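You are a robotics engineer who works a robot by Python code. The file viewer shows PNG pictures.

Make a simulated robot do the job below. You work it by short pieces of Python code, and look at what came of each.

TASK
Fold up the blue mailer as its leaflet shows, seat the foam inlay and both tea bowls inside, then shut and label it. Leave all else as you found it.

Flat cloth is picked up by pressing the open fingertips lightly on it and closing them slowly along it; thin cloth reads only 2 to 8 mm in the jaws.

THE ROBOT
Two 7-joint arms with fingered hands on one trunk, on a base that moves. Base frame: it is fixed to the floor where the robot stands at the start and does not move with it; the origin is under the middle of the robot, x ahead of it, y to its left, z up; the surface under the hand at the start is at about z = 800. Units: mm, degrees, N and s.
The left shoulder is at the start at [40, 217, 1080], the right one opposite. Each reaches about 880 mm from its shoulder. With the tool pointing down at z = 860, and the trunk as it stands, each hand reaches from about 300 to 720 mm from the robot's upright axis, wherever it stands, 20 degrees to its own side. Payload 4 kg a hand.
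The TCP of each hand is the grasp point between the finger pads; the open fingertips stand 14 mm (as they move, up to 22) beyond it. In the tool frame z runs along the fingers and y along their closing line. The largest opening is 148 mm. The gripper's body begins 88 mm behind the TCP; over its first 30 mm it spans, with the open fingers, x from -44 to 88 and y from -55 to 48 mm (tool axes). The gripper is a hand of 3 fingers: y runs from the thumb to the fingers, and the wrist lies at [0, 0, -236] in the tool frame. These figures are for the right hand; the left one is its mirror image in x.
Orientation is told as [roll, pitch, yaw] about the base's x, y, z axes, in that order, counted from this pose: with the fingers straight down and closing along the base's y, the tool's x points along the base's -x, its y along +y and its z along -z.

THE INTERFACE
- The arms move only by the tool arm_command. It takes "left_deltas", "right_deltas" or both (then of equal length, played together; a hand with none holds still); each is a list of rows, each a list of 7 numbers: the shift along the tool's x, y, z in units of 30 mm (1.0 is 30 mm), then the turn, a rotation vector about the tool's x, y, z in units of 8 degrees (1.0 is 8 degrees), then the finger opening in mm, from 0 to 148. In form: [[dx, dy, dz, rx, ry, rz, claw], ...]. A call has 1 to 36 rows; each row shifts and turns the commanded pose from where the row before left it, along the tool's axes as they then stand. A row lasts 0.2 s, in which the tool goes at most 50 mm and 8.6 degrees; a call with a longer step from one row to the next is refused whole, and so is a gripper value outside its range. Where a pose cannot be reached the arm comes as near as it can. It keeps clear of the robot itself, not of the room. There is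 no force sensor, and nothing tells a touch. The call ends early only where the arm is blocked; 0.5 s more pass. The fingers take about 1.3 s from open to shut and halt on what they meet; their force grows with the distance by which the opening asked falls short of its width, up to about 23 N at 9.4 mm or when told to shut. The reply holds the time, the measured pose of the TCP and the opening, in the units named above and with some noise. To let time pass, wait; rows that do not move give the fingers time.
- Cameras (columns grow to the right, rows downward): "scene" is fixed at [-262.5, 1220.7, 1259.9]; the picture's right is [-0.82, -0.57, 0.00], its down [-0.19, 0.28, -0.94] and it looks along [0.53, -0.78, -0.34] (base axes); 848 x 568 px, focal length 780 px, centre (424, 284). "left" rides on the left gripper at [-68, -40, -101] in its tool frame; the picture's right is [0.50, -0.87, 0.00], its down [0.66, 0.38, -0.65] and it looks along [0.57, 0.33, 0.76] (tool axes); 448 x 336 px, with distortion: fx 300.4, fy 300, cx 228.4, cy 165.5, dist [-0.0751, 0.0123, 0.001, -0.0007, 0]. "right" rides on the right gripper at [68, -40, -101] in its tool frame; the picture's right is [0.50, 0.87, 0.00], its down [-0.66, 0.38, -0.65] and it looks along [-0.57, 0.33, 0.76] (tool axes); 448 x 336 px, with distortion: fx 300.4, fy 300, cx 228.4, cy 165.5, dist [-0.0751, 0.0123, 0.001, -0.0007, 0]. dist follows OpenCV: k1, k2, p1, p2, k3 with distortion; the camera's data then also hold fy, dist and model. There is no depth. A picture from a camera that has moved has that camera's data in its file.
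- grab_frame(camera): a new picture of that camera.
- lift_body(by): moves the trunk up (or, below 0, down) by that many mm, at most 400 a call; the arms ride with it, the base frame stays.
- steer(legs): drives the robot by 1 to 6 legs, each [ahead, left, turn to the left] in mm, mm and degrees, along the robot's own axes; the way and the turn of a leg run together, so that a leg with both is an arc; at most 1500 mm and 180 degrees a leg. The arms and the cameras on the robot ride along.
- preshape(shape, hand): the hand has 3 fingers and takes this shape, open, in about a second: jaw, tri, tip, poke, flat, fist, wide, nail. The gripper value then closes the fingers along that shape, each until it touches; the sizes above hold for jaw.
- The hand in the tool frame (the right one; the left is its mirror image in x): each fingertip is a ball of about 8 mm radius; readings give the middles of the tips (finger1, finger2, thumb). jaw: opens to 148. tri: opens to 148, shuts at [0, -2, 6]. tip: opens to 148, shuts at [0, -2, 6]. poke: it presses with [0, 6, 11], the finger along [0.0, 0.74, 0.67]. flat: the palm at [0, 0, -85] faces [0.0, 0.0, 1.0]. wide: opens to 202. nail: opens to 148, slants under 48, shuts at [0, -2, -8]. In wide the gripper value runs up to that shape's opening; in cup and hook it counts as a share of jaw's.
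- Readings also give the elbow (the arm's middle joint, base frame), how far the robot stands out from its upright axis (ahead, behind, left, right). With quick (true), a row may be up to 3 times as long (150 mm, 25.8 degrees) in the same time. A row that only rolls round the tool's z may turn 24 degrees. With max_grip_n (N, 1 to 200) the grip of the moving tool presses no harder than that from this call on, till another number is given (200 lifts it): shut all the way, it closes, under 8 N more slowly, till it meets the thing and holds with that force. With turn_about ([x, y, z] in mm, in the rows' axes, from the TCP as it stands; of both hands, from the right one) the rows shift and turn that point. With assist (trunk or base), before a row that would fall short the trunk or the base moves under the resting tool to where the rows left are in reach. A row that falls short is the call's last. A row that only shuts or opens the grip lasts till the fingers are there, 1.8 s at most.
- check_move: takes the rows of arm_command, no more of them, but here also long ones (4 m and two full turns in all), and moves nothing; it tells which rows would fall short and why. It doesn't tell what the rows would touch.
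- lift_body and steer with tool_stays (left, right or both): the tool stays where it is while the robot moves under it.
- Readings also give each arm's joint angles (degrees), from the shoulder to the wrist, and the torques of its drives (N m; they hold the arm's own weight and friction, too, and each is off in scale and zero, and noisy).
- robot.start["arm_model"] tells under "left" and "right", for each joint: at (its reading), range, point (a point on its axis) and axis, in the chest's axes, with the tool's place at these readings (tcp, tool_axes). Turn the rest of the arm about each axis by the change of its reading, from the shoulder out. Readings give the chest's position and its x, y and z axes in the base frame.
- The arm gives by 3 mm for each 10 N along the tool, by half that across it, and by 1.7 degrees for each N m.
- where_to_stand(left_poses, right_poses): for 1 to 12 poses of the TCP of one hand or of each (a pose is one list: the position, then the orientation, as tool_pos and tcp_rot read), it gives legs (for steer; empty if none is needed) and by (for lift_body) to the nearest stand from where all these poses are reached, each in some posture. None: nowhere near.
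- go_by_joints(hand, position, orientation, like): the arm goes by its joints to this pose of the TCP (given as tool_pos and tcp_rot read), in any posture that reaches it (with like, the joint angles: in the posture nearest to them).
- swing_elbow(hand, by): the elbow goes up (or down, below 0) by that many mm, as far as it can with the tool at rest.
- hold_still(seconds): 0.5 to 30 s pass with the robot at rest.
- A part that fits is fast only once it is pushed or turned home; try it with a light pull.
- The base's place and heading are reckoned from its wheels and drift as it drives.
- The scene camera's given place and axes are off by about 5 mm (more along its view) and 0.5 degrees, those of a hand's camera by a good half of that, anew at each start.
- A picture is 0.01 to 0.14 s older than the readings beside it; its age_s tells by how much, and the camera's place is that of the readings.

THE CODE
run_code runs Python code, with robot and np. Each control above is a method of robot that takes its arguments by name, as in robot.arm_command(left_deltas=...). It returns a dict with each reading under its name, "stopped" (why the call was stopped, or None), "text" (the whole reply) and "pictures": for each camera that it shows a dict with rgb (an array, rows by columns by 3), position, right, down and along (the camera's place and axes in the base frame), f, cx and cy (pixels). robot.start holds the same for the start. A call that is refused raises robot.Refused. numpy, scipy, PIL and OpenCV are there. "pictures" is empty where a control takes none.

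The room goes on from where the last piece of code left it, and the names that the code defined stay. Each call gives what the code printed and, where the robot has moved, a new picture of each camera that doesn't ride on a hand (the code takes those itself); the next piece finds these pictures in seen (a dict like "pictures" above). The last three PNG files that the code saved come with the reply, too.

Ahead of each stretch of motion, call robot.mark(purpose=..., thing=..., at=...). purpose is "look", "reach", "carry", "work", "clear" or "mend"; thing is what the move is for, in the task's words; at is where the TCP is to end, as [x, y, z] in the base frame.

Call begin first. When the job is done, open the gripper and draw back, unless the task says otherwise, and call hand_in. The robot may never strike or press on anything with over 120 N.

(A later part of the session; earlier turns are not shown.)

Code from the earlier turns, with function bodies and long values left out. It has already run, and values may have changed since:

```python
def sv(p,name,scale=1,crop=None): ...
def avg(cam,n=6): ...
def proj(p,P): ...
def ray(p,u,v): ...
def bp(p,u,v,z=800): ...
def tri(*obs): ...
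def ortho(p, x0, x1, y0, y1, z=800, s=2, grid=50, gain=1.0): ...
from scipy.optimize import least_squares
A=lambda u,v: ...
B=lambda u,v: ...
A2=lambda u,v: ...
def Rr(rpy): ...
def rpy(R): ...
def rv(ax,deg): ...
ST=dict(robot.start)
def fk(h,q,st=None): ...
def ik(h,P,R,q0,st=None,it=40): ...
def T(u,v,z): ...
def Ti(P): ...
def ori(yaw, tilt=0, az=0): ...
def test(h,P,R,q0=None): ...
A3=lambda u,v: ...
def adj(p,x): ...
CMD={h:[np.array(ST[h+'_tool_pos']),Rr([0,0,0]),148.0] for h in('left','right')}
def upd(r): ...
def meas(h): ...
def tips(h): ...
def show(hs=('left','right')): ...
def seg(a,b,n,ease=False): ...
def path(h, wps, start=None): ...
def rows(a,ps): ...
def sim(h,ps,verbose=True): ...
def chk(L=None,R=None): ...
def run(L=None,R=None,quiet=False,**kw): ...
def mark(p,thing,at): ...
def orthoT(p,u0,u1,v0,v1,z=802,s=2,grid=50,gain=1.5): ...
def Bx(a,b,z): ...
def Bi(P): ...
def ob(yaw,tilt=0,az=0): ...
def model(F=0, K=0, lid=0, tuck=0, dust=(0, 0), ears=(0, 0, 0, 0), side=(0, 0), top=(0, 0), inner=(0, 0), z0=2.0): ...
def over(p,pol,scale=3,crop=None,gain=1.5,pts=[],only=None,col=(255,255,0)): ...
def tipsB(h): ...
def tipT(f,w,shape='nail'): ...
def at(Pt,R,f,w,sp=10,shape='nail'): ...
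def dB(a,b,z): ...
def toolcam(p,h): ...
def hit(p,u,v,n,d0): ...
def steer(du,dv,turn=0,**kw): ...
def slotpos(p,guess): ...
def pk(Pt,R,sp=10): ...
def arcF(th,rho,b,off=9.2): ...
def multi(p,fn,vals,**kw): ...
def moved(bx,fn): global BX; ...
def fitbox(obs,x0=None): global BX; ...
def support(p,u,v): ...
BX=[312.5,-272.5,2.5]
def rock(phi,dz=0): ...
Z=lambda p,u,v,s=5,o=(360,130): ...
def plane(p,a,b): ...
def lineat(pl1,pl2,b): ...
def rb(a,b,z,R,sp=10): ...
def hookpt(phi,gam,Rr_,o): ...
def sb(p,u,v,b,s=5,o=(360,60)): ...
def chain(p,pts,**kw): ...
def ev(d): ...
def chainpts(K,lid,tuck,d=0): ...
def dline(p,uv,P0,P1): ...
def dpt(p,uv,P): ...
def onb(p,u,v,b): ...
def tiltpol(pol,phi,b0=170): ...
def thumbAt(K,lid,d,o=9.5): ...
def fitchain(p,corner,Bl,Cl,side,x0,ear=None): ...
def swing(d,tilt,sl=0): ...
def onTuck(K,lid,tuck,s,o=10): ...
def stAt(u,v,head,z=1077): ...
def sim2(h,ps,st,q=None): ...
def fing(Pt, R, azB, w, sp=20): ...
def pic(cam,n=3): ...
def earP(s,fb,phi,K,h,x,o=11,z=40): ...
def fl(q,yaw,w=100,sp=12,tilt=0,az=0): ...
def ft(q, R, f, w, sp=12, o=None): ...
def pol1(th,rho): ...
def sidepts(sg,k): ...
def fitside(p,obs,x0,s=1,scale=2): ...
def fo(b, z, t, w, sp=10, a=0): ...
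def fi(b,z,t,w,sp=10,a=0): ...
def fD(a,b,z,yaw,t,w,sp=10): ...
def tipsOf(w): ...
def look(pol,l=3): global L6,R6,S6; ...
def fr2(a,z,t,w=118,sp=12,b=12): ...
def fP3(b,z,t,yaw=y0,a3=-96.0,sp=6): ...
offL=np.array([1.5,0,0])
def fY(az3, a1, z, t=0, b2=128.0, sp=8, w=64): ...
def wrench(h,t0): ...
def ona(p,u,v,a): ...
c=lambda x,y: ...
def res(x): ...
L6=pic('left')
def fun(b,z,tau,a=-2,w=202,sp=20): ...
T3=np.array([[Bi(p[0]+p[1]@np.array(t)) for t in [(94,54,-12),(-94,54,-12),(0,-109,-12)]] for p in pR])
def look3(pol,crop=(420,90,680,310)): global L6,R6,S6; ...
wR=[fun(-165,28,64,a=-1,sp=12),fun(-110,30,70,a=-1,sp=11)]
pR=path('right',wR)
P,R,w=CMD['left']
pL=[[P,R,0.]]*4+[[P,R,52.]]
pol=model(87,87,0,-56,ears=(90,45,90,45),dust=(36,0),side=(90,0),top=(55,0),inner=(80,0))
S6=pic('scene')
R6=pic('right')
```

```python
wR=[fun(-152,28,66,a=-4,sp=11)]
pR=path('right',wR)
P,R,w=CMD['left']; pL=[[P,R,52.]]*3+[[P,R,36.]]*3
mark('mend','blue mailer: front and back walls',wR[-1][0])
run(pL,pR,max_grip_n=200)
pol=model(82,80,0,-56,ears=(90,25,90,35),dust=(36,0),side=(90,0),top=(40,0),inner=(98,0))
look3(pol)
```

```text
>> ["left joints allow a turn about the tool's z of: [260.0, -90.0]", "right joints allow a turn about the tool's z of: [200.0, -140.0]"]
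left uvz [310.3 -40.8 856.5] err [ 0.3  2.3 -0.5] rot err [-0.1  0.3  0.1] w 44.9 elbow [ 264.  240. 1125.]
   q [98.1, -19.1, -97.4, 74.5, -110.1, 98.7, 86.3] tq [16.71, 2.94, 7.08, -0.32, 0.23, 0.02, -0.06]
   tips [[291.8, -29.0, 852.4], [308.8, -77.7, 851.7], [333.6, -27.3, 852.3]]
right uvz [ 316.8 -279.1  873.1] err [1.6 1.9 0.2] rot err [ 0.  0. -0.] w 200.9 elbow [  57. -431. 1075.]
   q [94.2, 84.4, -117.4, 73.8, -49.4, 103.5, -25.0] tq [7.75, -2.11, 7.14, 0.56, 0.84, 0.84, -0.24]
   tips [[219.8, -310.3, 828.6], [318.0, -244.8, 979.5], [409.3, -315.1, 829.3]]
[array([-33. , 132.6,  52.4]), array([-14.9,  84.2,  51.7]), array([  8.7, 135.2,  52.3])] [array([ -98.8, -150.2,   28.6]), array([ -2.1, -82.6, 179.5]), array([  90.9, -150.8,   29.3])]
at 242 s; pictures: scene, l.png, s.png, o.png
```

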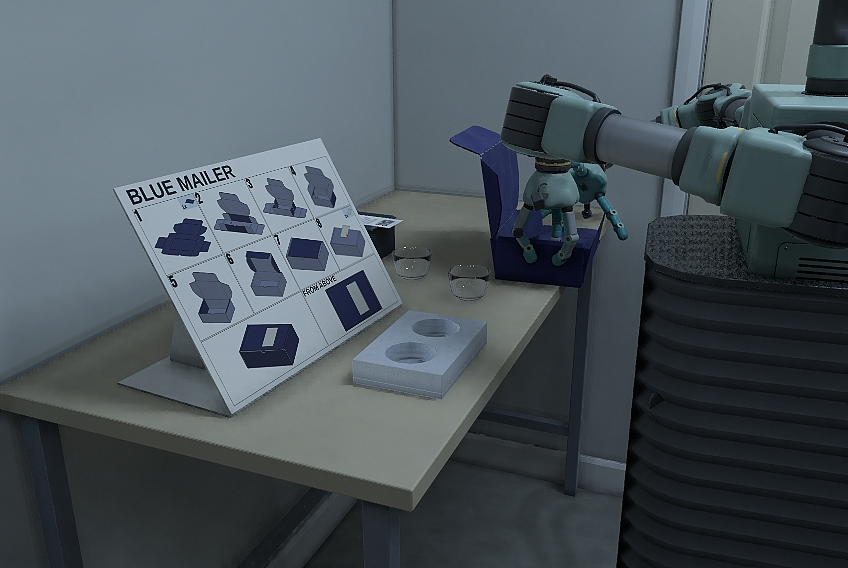

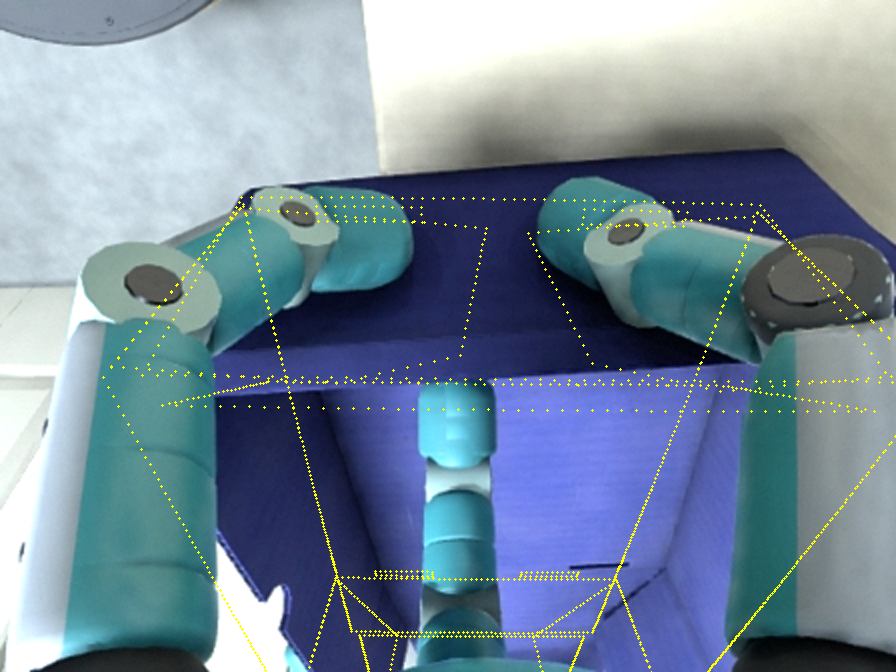

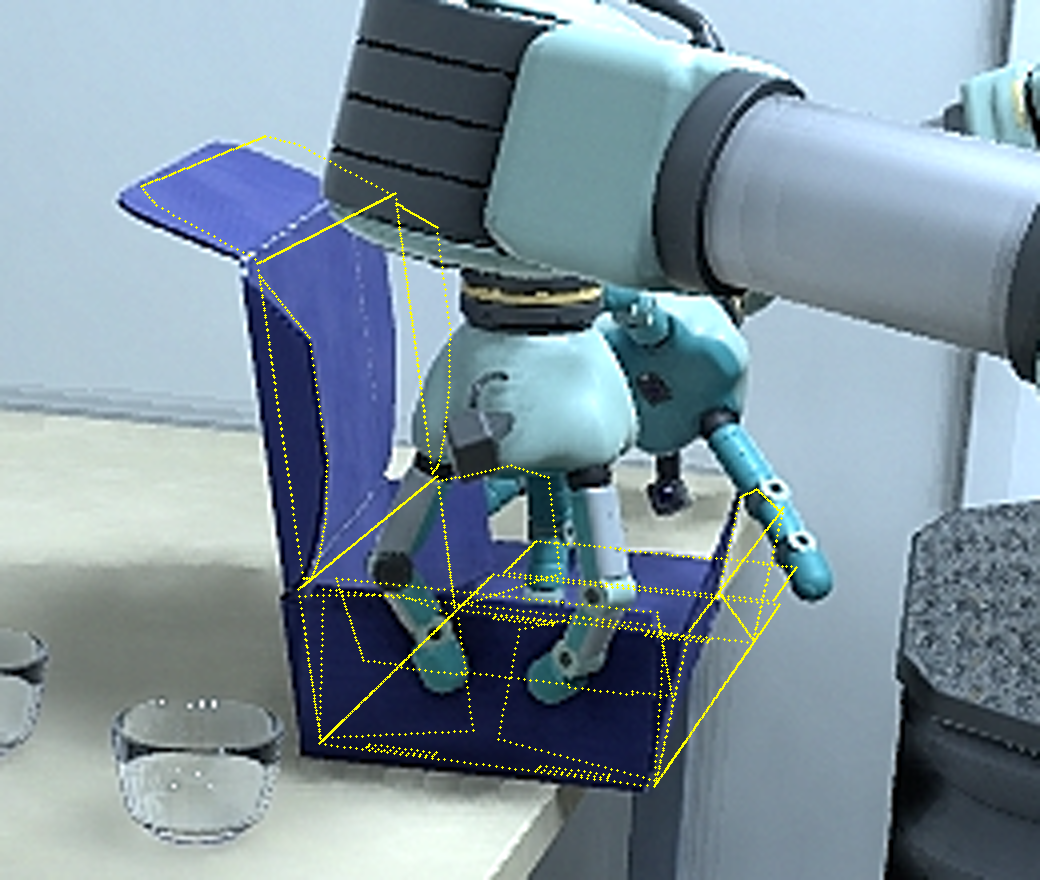

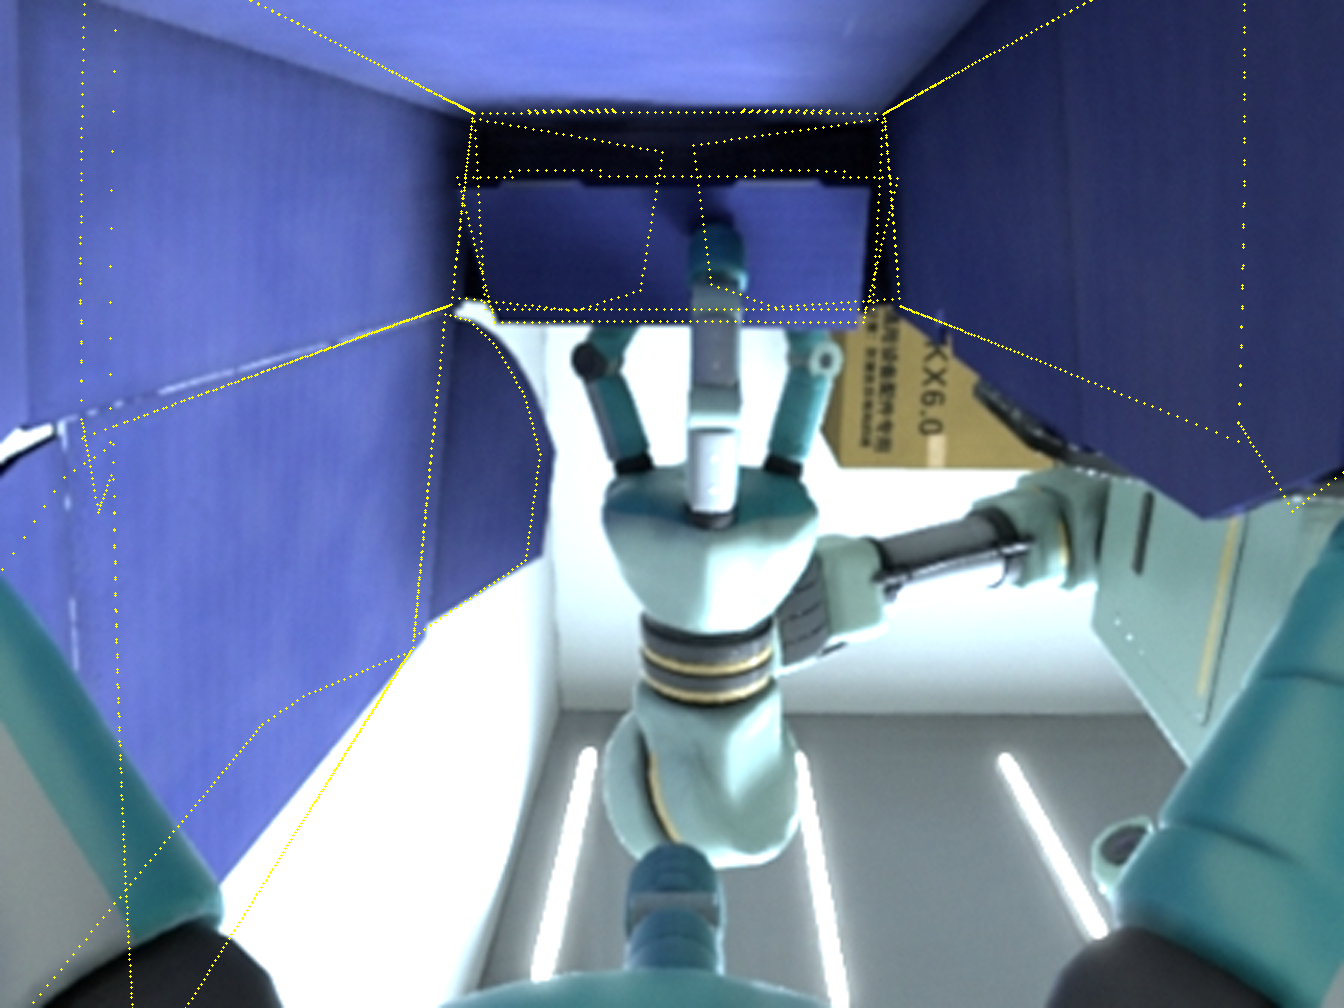

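```python
fitbox([(L6,250/2,190/2,(-76.5,117,0)),(L6,785/2,150/2,(76.5,117,0)),(L6,570/2,568/2,(24,-110.5,2)),(L6,628/2,565/2,(55,-110.5,2))])
BXL=list(BX)
fitbox([(R6,872/3,185/3,(-72,67,28)),(R6,452/3,187/3,(72,67,28)),(R6,62/3,425/3,(89,-105.5,72)),(R6,432/3,625/3,(114,105.5,213))])
print([Bi(t).round(1) for t in tipsB('right')])
pol=model(82,80,0,-56,ears=(90,3,90,30),dust=(36,0),side=(90,0),top=(40,0),inner=(98,0))
sv(over(S6,pol,scale=4,gain=2,crop=(420,90,680,310)),'s.png');sv(over(R6,pol,scale=3,gain=2),'o.png')
```

```text
fit [ 336.1 -154.7    4.4] res [ 0.8  0.5 -0.5  0.7 -0.3 -1.5 -0.1 -1.6]
fit [ 333.5 -154.4    4.3] res [ 2.7 -1.7  1.4 -1.8 -0.6 -4.1 -3.6 -1.9]
[array([-125.1, -146.9,   28.6]), array([-22.3, -89. , 179.5]), array([  63.5, -166. ,   29.3])]
at 242 s; pictures: s.png, o.png
```

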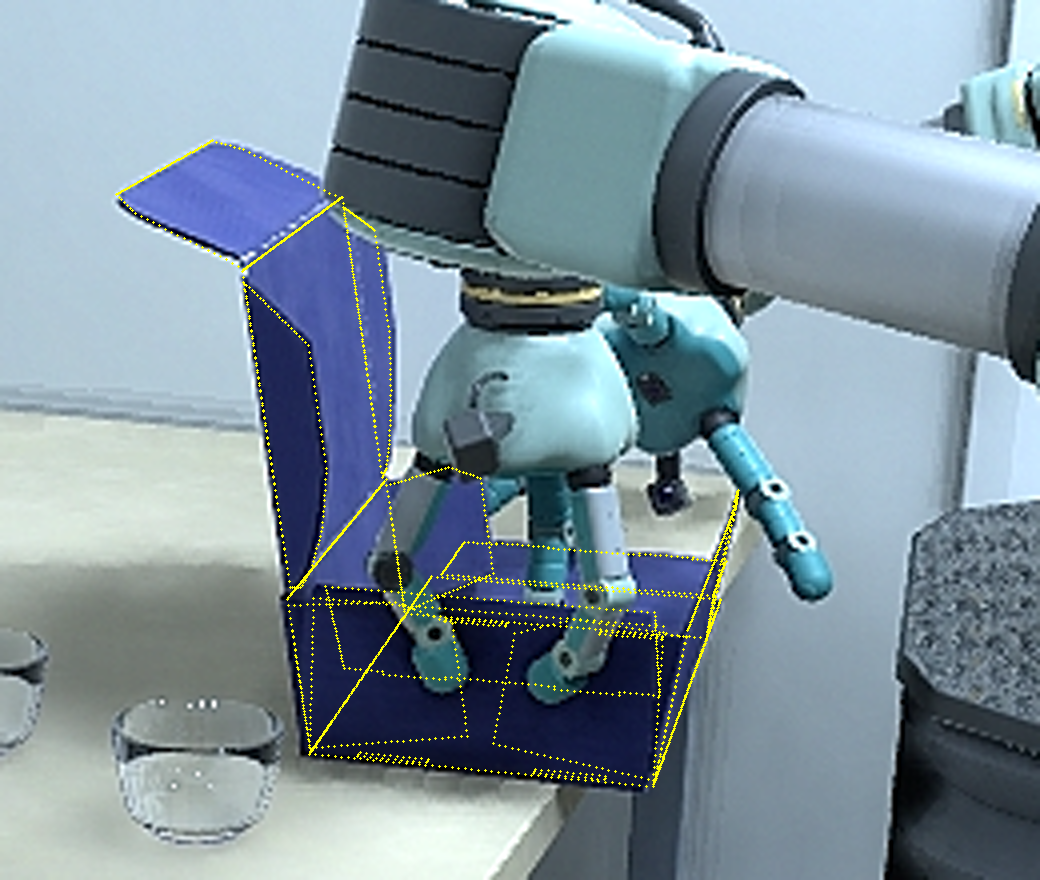

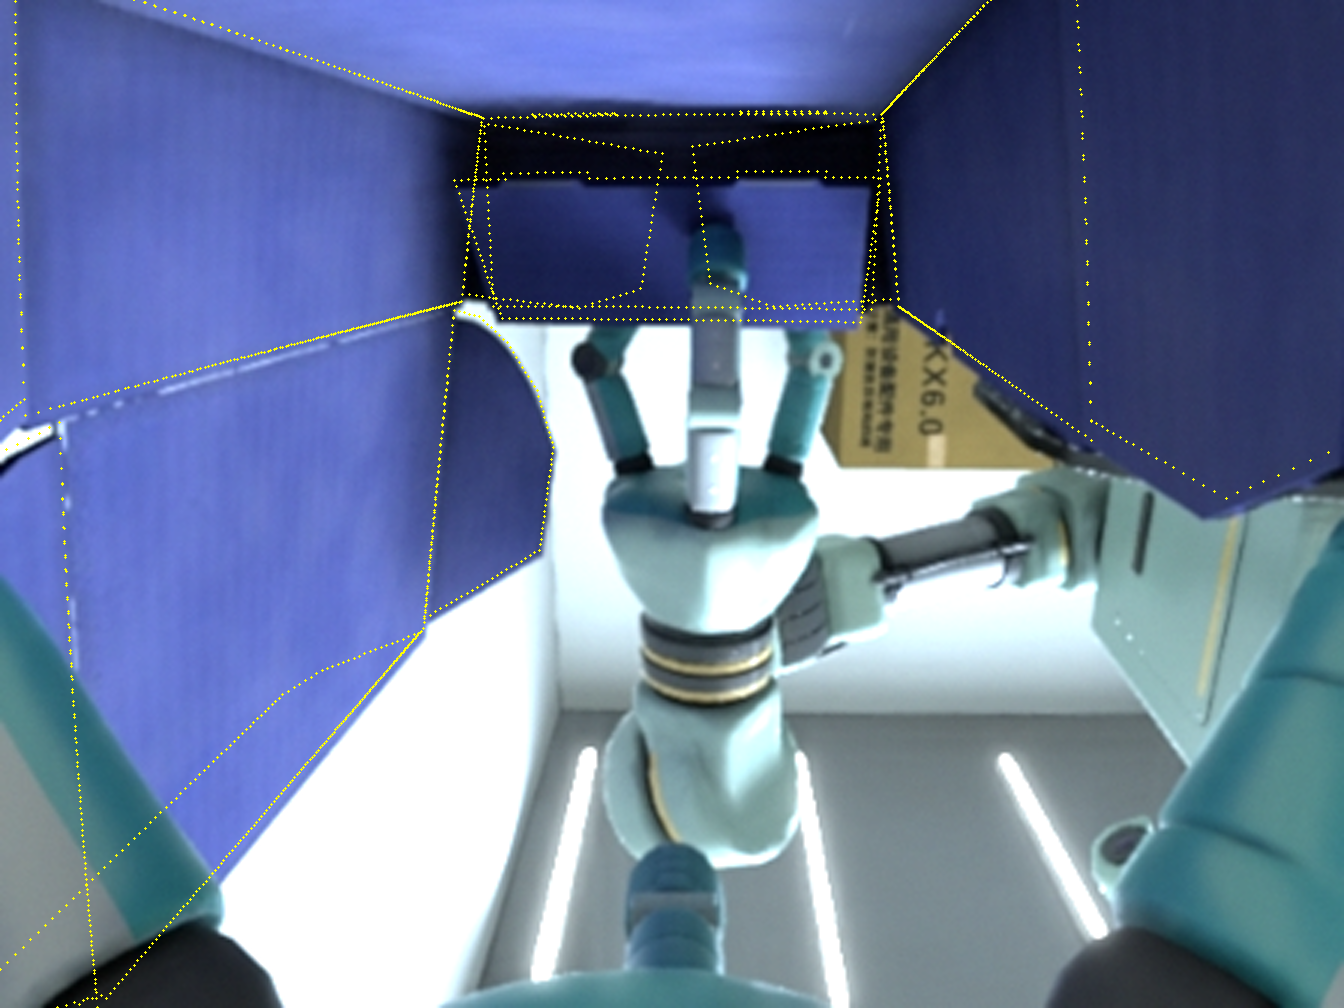

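```python
BX=[334.,-157.,4.3]
def fun2(ar,br,th,z=22,tau=68,w=202,sp=10):
    # rear low tip at (ar,br,z), hand turned by th about the upright
    R=ob(60+th,tau,90+th); r=8+w/2; zt=np.interp(w,[148,175,202],[6,-1,-12])
    return (Bx(ar,br,z)-R@np.array([0,-r,zt]),R,float(w),sp)
wR=[fun2(82,-160,3,26,sp=12),fun2(96,-135,10,sp=10),fun2(95,-116,12,sp=9),fun2(92,-106,12,sp=8)]
for w in wR: print('wrist',Ti(w[0]-236*w[1][:,2]).round(),'cam',Bi(w[0]+w[1]@np.array([68,-40,-101.])).round(),[Bi(w[0]+w[1]@np.array(t)).round() for t in [(94,54,-12),(-94,54,-12),(0,-109,-12)]])
pR=path('right',wR); chk(R=pR)
mark('work','blue mailer: front and back walls',wR[-1][0])
run(R=pR)
pol=model(82,80,0,-56,ears=(90,28,90,35),dust=(36,0),side=(90,0),top=(40,0),inner=(98,0))
look3(pol)
```

```text
wrist [ 358. -508.  960.] cam [  -7. -256.   37.] [array([-106., -170.,   26.]), array([ -15., -104.,  177.]), array([  82., -160.,   26.])]
wrist [ 395. -489.  956.] cam [  20. -242.   33.] [array([ -89., -168.,   22.]), array([ -7., -91., 173.]), array([  96., -135.,   22.])]
wrist [ 399. -472.  956.] cam [  22. -225.   33.] [array([ -89., -155.,   22.]), array([-10., -76., 173.]), array([  95., -116.,   22.])]
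wrist [ 396. -462.  956.] cam [  19. -215.   33.] [array([ -92., -145.,   22.]), array([-13., -66., 173.]), array([  92., -106.,   22.])]
right 8 rows; ik err 0.2 elbow v -426.0 -391.0 z 1062.0 end [ 148. -396. 1067.] q [  90.   68. -120.   58.  -59.  126.  -48.]
   every row is in reach
>> ["right joints allow a turn about the tool's z of: [220.0, -130.0]"]
right uvz [ 336.1 -250.6  867.7] err [ 1.9  1.4 -0.3] rot err [ 0.1 -0.   0.4] w 200.8 elbow [ 146. -396. 1074.]
   q [90.9, 68.6, -121.3, 58.8, -58.2, 125.7, -48.1] tq [12.1, -1.79, 6.04, 0.08, 0.97, 0.99, -0.32]
   tips [[253.6, -308.3, 821.2], [327.6, -221.3, 975.2], [434.8, -254.8, 822.9]]
[array([-30.9, 133.6,  53.3]), array([-20. ,  84.6,  52.6]), array([  8.7, 129.9,  51.2])] [array([ -91.5, -144.9,   21.2]), array([-11.2, -63.6, 175.2]), array([  93.2, -105.1,   22.9])]
at 244 s; pictures: scene, l.png, s.png, o.png
```

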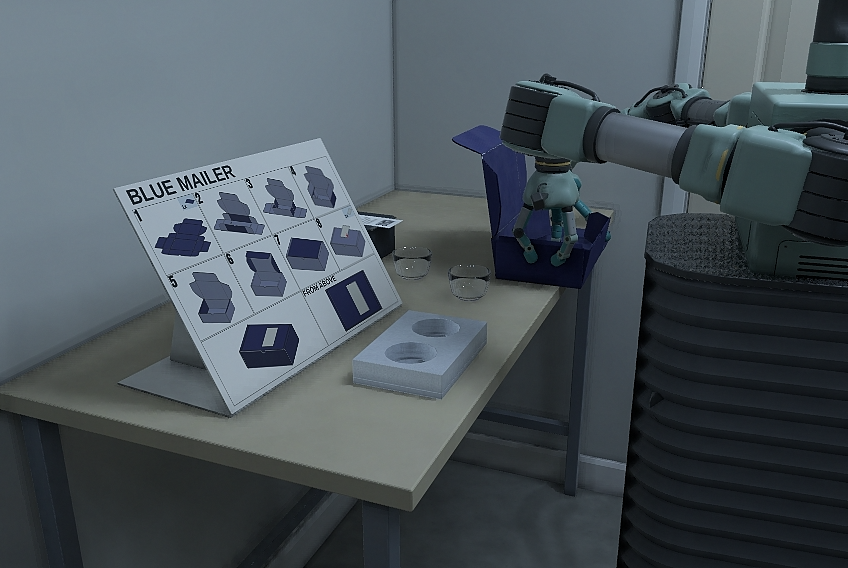

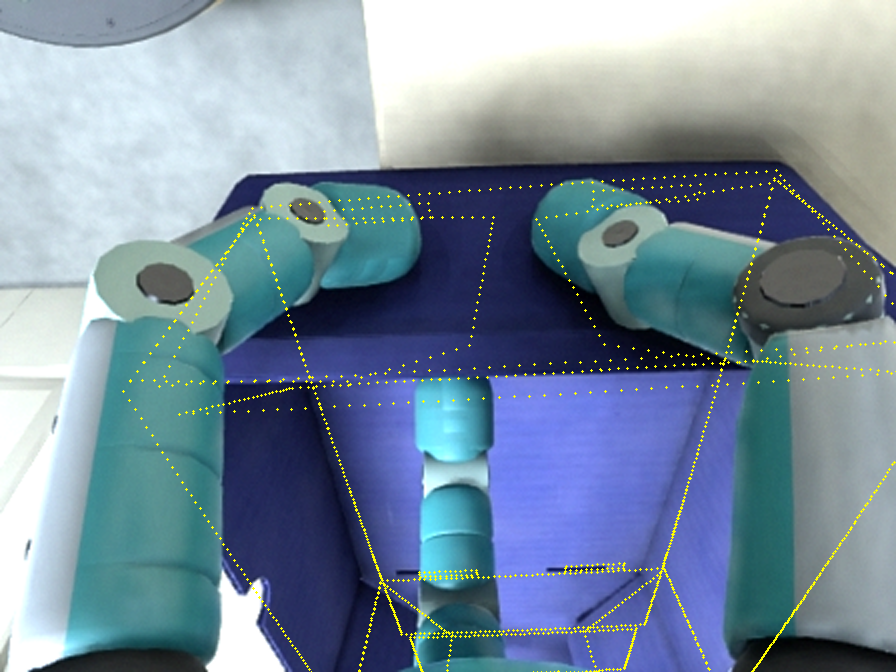

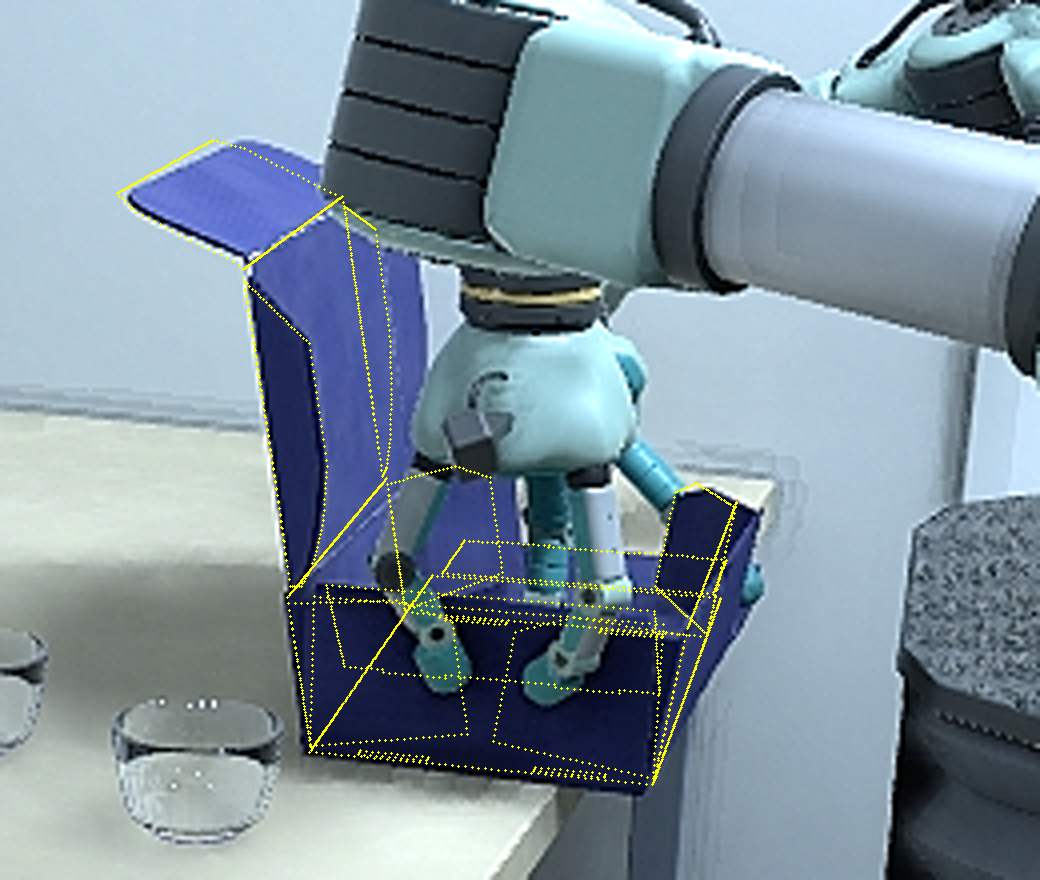

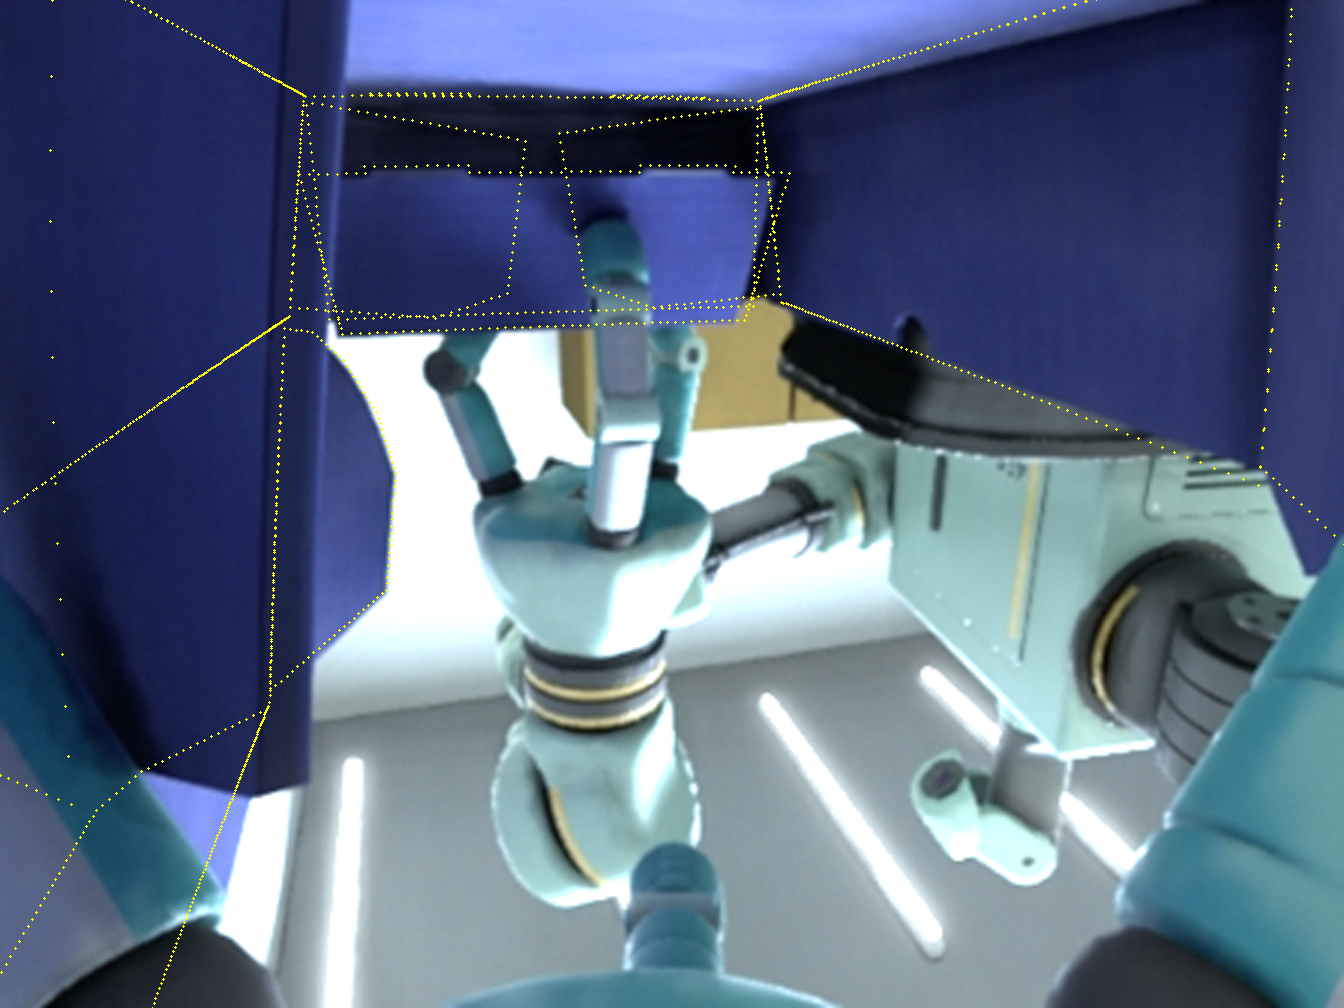

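```python
import inspect
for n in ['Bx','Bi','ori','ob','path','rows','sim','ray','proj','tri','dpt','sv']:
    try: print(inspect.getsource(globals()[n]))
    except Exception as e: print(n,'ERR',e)
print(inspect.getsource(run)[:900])
print(BX,offL)
look3(model(82,80,0,-56,dust=(36,0),ears=(90,30,90,50),side=(90,0),top=(70,0),inner=(68,0)))
show()
```

```text
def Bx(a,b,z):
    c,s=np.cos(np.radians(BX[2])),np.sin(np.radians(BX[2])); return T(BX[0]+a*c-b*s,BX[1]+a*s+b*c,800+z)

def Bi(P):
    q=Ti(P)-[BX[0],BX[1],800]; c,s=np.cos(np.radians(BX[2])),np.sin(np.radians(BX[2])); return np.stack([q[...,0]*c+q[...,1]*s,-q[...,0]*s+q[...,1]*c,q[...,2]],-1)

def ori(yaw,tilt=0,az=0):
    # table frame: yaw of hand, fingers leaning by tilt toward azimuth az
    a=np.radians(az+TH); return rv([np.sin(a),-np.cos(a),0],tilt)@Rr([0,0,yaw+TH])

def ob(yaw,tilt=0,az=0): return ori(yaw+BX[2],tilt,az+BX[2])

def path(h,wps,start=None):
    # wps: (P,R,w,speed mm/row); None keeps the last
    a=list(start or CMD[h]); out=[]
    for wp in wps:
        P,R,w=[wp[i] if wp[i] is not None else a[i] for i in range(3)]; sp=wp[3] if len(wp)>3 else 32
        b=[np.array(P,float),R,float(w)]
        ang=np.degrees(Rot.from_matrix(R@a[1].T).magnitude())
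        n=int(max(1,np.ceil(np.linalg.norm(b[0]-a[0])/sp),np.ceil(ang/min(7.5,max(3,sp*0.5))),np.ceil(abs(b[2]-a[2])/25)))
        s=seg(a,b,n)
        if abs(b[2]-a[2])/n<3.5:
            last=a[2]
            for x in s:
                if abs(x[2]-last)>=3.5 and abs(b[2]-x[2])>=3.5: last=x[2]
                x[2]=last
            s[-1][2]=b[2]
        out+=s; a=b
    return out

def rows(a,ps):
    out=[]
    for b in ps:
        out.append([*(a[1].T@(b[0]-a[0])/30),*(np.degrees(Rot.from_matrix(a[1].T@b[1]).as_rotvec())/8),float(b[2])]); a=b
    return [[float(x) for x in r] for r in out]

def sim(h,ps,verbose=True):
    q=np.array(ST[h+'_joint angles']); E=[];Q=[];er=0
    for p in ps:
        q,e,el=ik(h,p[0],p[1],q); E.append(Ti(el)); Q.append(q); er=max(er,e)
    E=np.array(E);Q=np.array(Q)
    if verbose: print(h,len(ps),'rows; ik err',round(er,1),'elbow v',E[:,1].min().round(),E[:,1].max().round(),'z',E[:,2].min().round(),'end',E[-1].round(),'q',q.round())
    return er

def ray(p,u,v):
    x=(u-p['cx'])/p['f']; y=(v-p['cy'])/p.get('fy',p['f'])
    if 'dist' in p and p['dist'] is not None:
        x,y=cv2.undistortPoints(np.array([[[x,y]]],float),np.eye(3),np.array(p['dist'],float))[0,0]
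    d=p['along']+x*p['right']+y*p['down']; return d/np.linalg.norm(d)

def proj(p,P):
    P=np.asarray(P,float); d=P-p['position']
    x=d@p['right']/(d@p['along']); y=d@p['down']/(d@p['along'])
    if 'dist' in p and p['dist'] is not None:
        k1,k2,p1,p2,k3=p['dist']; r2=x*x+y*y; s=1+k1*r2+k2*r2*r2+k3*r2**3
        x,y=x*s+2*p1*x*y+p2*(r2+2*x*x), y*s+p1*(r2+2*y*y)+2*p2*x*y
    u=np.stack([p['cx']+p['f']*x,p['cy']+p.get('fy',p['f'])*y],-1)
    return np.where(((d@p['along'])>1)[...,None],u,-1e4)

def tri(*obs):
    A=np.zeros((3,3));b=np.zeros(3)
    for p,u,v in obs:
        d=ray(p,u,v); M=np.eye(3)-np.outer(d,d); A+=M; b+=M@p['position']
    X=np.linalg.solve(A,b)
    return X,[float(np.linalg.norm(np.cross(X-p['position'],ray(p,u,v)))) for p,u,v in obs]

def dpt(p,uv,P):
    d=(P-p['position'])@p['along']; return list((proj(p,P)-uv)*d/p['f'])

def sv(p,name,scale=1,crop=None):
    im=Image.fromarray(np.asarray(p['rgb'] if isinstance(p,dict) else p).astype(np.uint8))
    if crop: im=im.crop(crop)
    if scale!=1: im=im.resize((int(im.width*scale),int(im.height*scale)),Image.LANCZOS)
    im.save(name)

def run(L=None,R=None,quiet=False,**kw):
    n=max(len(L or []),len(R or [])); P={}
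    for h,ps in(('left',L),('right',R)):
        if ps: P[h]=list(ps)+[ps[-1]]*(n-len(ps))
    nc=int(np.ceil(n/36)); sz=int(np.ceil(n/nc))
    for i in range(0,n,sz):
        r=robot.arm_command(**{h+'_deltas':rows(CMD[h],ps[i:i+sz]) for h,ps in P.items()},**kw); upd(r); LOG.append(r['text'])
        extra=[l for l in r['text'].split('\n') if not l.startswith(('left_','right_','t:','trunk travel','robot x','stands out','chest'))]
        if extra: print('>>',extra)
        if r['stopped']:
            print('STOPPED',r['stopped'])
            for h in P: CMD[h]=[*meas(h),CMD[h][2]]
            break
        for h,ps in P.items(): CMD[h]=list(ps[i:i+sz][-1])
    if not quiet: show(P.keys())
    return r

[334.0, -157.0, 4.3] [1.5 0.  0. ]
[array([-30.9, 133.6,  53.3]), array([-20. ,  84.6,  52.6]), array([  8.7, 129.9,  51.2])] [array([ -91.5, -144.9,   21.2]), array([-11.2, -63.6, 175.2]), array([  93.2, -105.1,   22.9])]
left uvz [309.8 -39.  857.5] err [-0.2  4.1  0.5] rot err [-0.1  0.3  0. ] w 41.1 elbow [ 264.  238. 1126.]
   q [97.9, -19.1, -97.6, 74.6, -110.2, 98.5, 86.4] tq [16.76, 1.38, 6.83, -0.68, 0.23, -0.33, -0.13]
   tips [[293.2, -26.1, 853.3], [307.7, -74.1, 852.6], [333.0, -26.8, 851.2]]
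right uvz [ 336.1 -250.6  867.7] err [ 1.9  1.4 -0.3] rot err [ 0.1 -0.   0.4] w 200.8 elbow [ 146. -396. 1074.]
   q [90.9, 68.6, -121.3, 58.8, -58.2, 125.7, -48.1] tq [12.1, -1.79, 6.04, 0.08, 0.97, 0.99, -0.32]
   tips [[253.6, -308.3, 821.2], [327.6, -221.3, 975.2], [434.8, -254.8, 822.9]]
at 244 s; pictures: l.png, s.png, o.png
```

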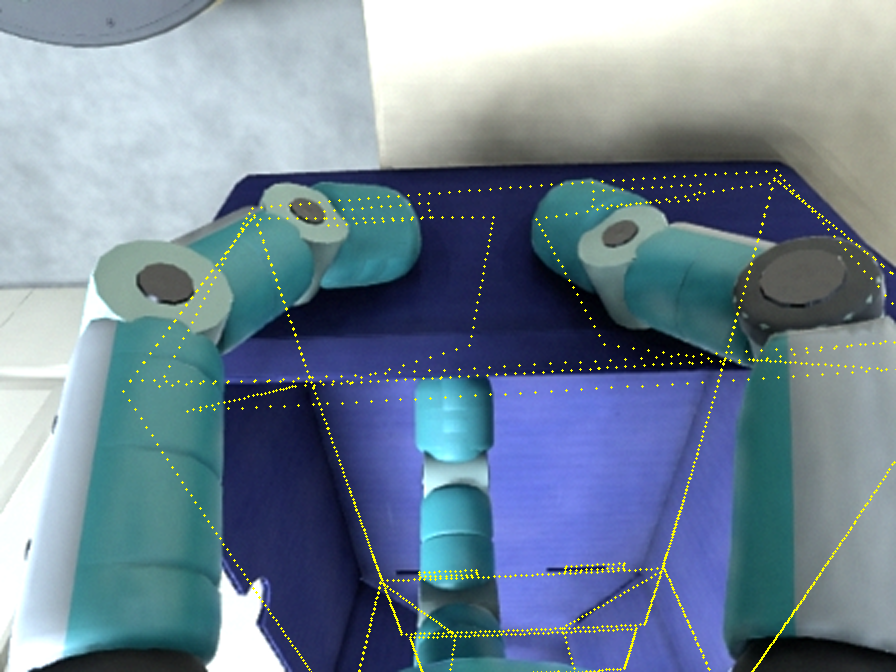

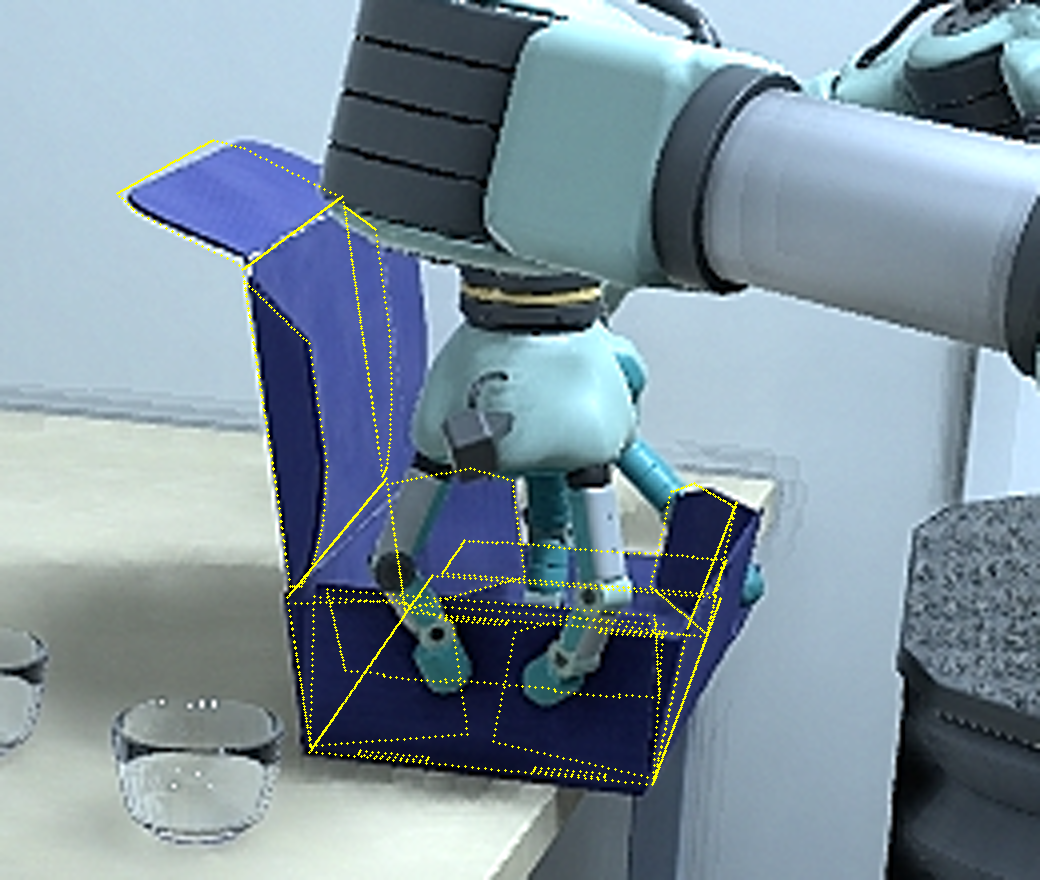

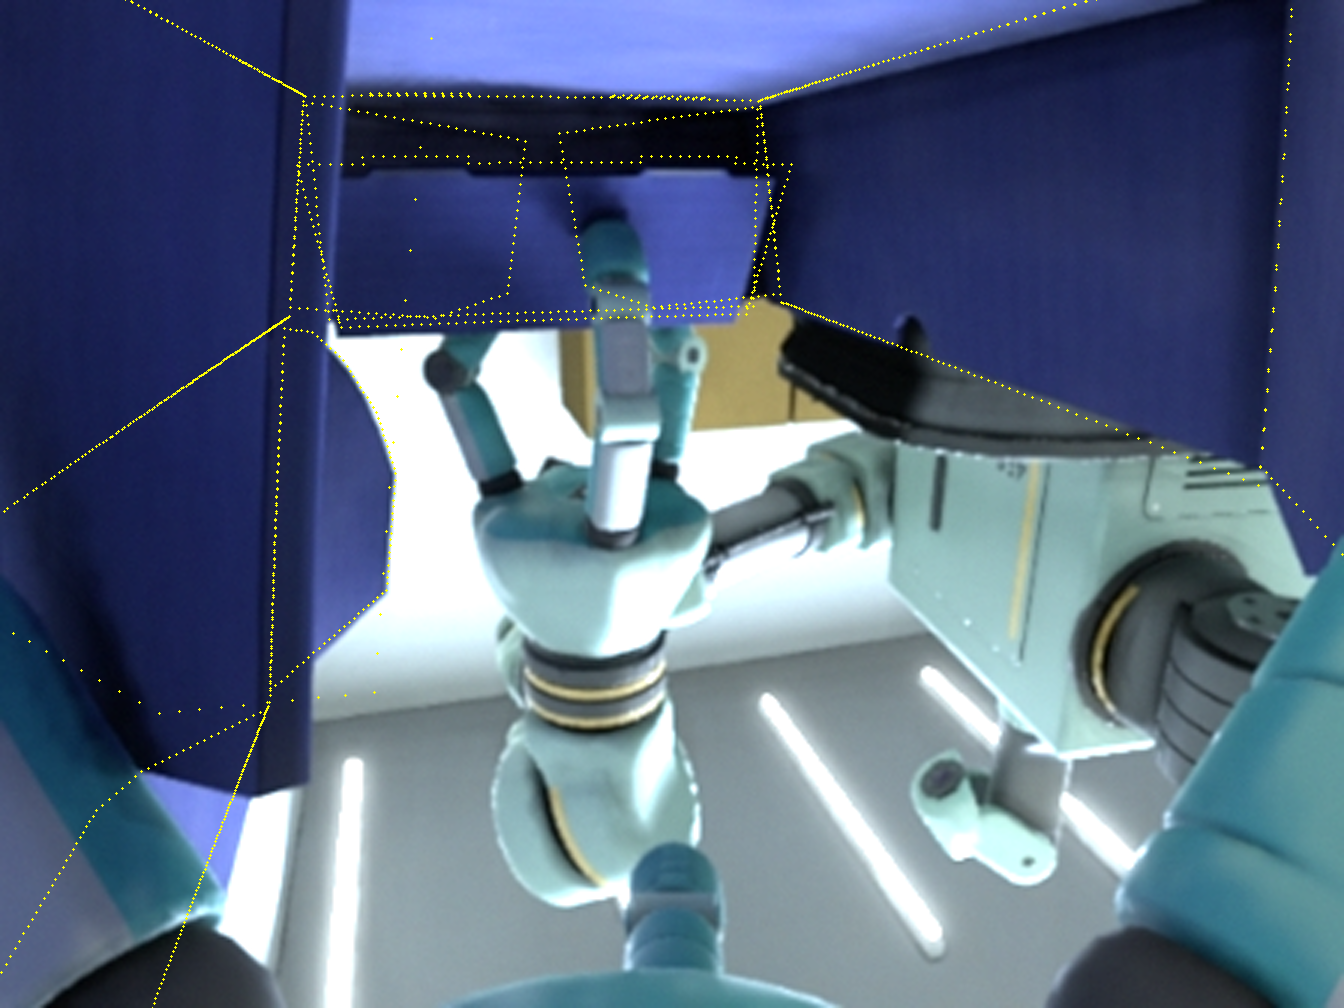

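```python
sv(over(L6,{},scale=4,gain=2.5,crop=(100,220,400,336)),'l.png')
fitbox([(L6,246/2,176/2,(-76.5,117.5,0)),(L6,779/2,163/2,(76.5,117.5,0)),(S6,420+648/4,90+793/4,(-76.5,117.5,0)),(S6,420+305/4,90+752/4,(76.5,117.5,0)),(L6,548/2,569/2,(24,-110.5,2.5)),(L6,396/2,572/2,(-55,-110.5,2.5)),(R6,760/3,100/3,(-75,113.5,2.5))])
pol=model(82,80,0,-56,dust=(36,0),ears=(90,30,90,50),side=(90,0),top=(70,0),inner=(68,0))
sv(over(L6,pol,scale=2,gain=2.5),'l2.png');sv(over(R6,pol,scale=3,gain=2),'o.png')
print([Bi(t).round(1) for t in tipsB('left')],[Bi(t).round(1) for t in tipsB('right')])
```

```text
fit [ 328.  -153.9    1.7] res [-0.4  1.  -1.6  0.1  0.6  0.5  1.2  1.2 -1.1 -0.3  1.3 -0.5 -2.9  1.3]
[array([-31.1, 128.8,  53.3]), array([-18. ,  80.4,  52.6]), array([  8.7, 126.9,  51.2])] [array([ -78.9, -152.2,   21.2]), array([ -2.4, -67.4, 175.2]), array([ 103.8, -104. ,   22.9])]
at 244 s; pictures: l.png, l2.png, o.png
```

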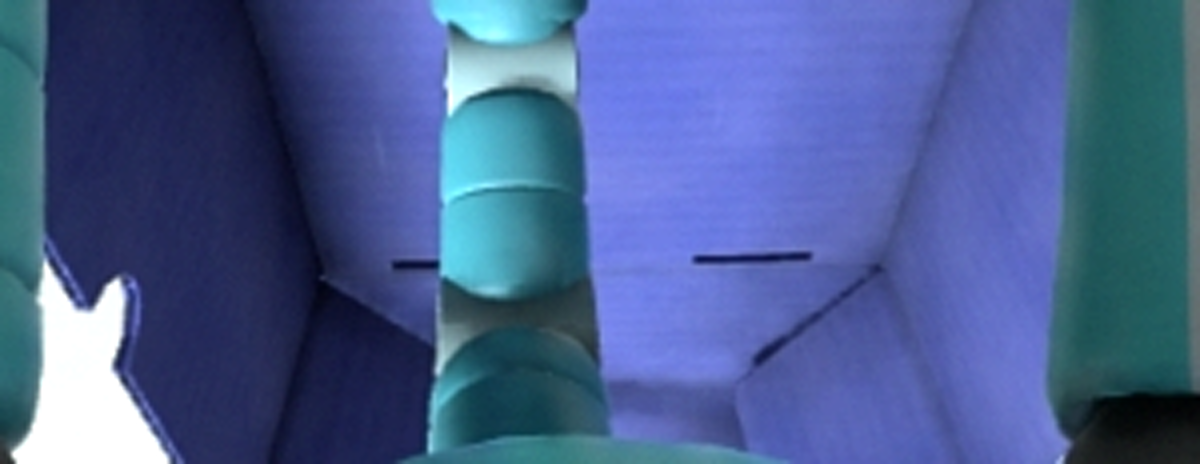

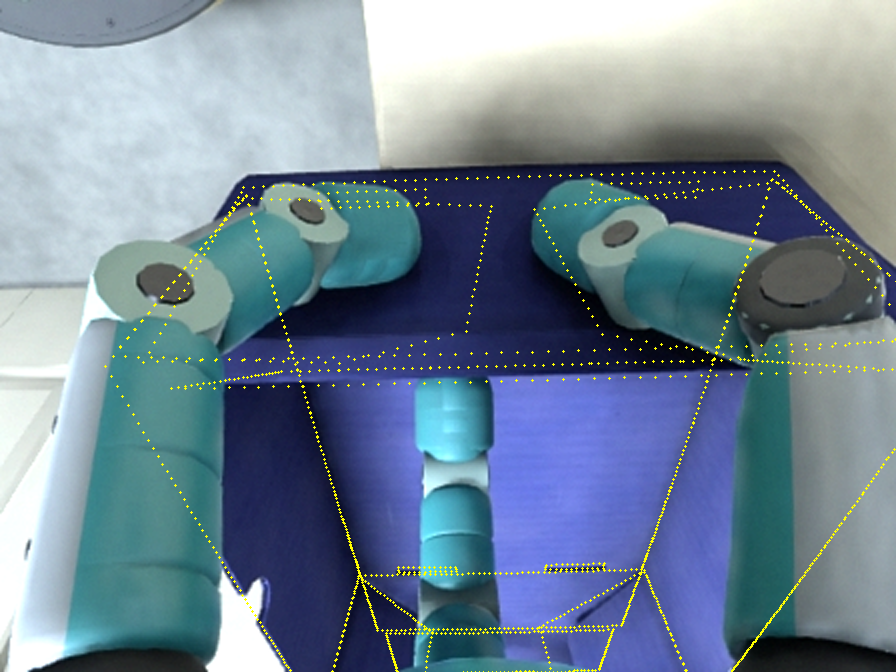

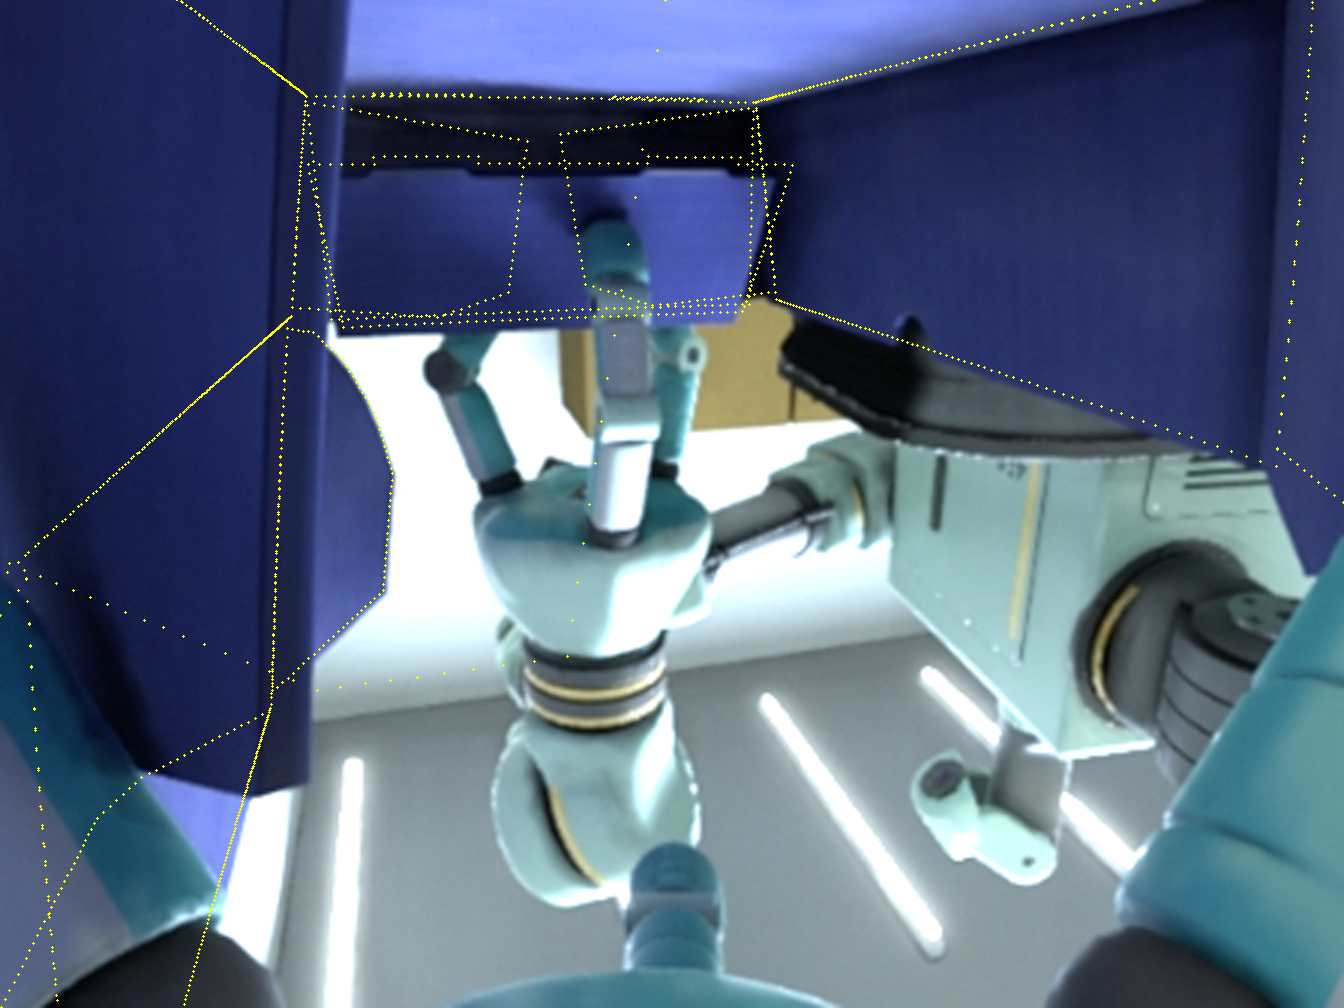

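```python
print(Bi(R6['position']).round(1),Bi(meas('right')[0]).round(1))
for t in tipsB('right'): print(proj(R6,t).round(),proj(L6,t).round(),proj(S6,t).round())
print(ST['right_fingertips'],ST['left_fingertips'])
def fitear(obs,s,fb,K):
    def res(x):
        r=[]
        for p,u,v,h,xx in obs: r+=dpt(p,np.array([u,v]),Bx(*earP(s,fb,x[0],K,h,xx,0,None)))
        return r
    o=least_squares(res,[40]); print(o.x.round(1),np.round(o.fun,1))
fitear([(L6,288,312,2,72)],-1,1,80)
fitear([(R6,280/3,790/3,54,72)],-1,1,80)
sv(over(S6,pol,scale=6,gain=2.2,crop=(490,170,640,290)),'s.png')
sv(over(S6,{},scale=6,gain=2.2,crop=(490,170,640,290)),'s2.png')
```

```text
[  38.1 -217.1   33.1] [  5.3 -96.9  67.7]
[542.  32.] [181. 319.] [606. 237.]
[229. 295.] [261. 523.] [565. 167.]
[-76.  36.] [354. 297.] [513. 234.]
[[95.3, 55.4, -12.0], [-96.4, 55.3, -11.8], [-0.1, -107.7, -13.2]] [[-19.4, 8.1, 4.2], [29.6, 19.0, 5.0], [0.8, -26.2, 6.2]]
[25.9] [-0.  4.]
[31.7] [-0.3 -1. ]
at 244 s; pictures: s.png, s2.png
```

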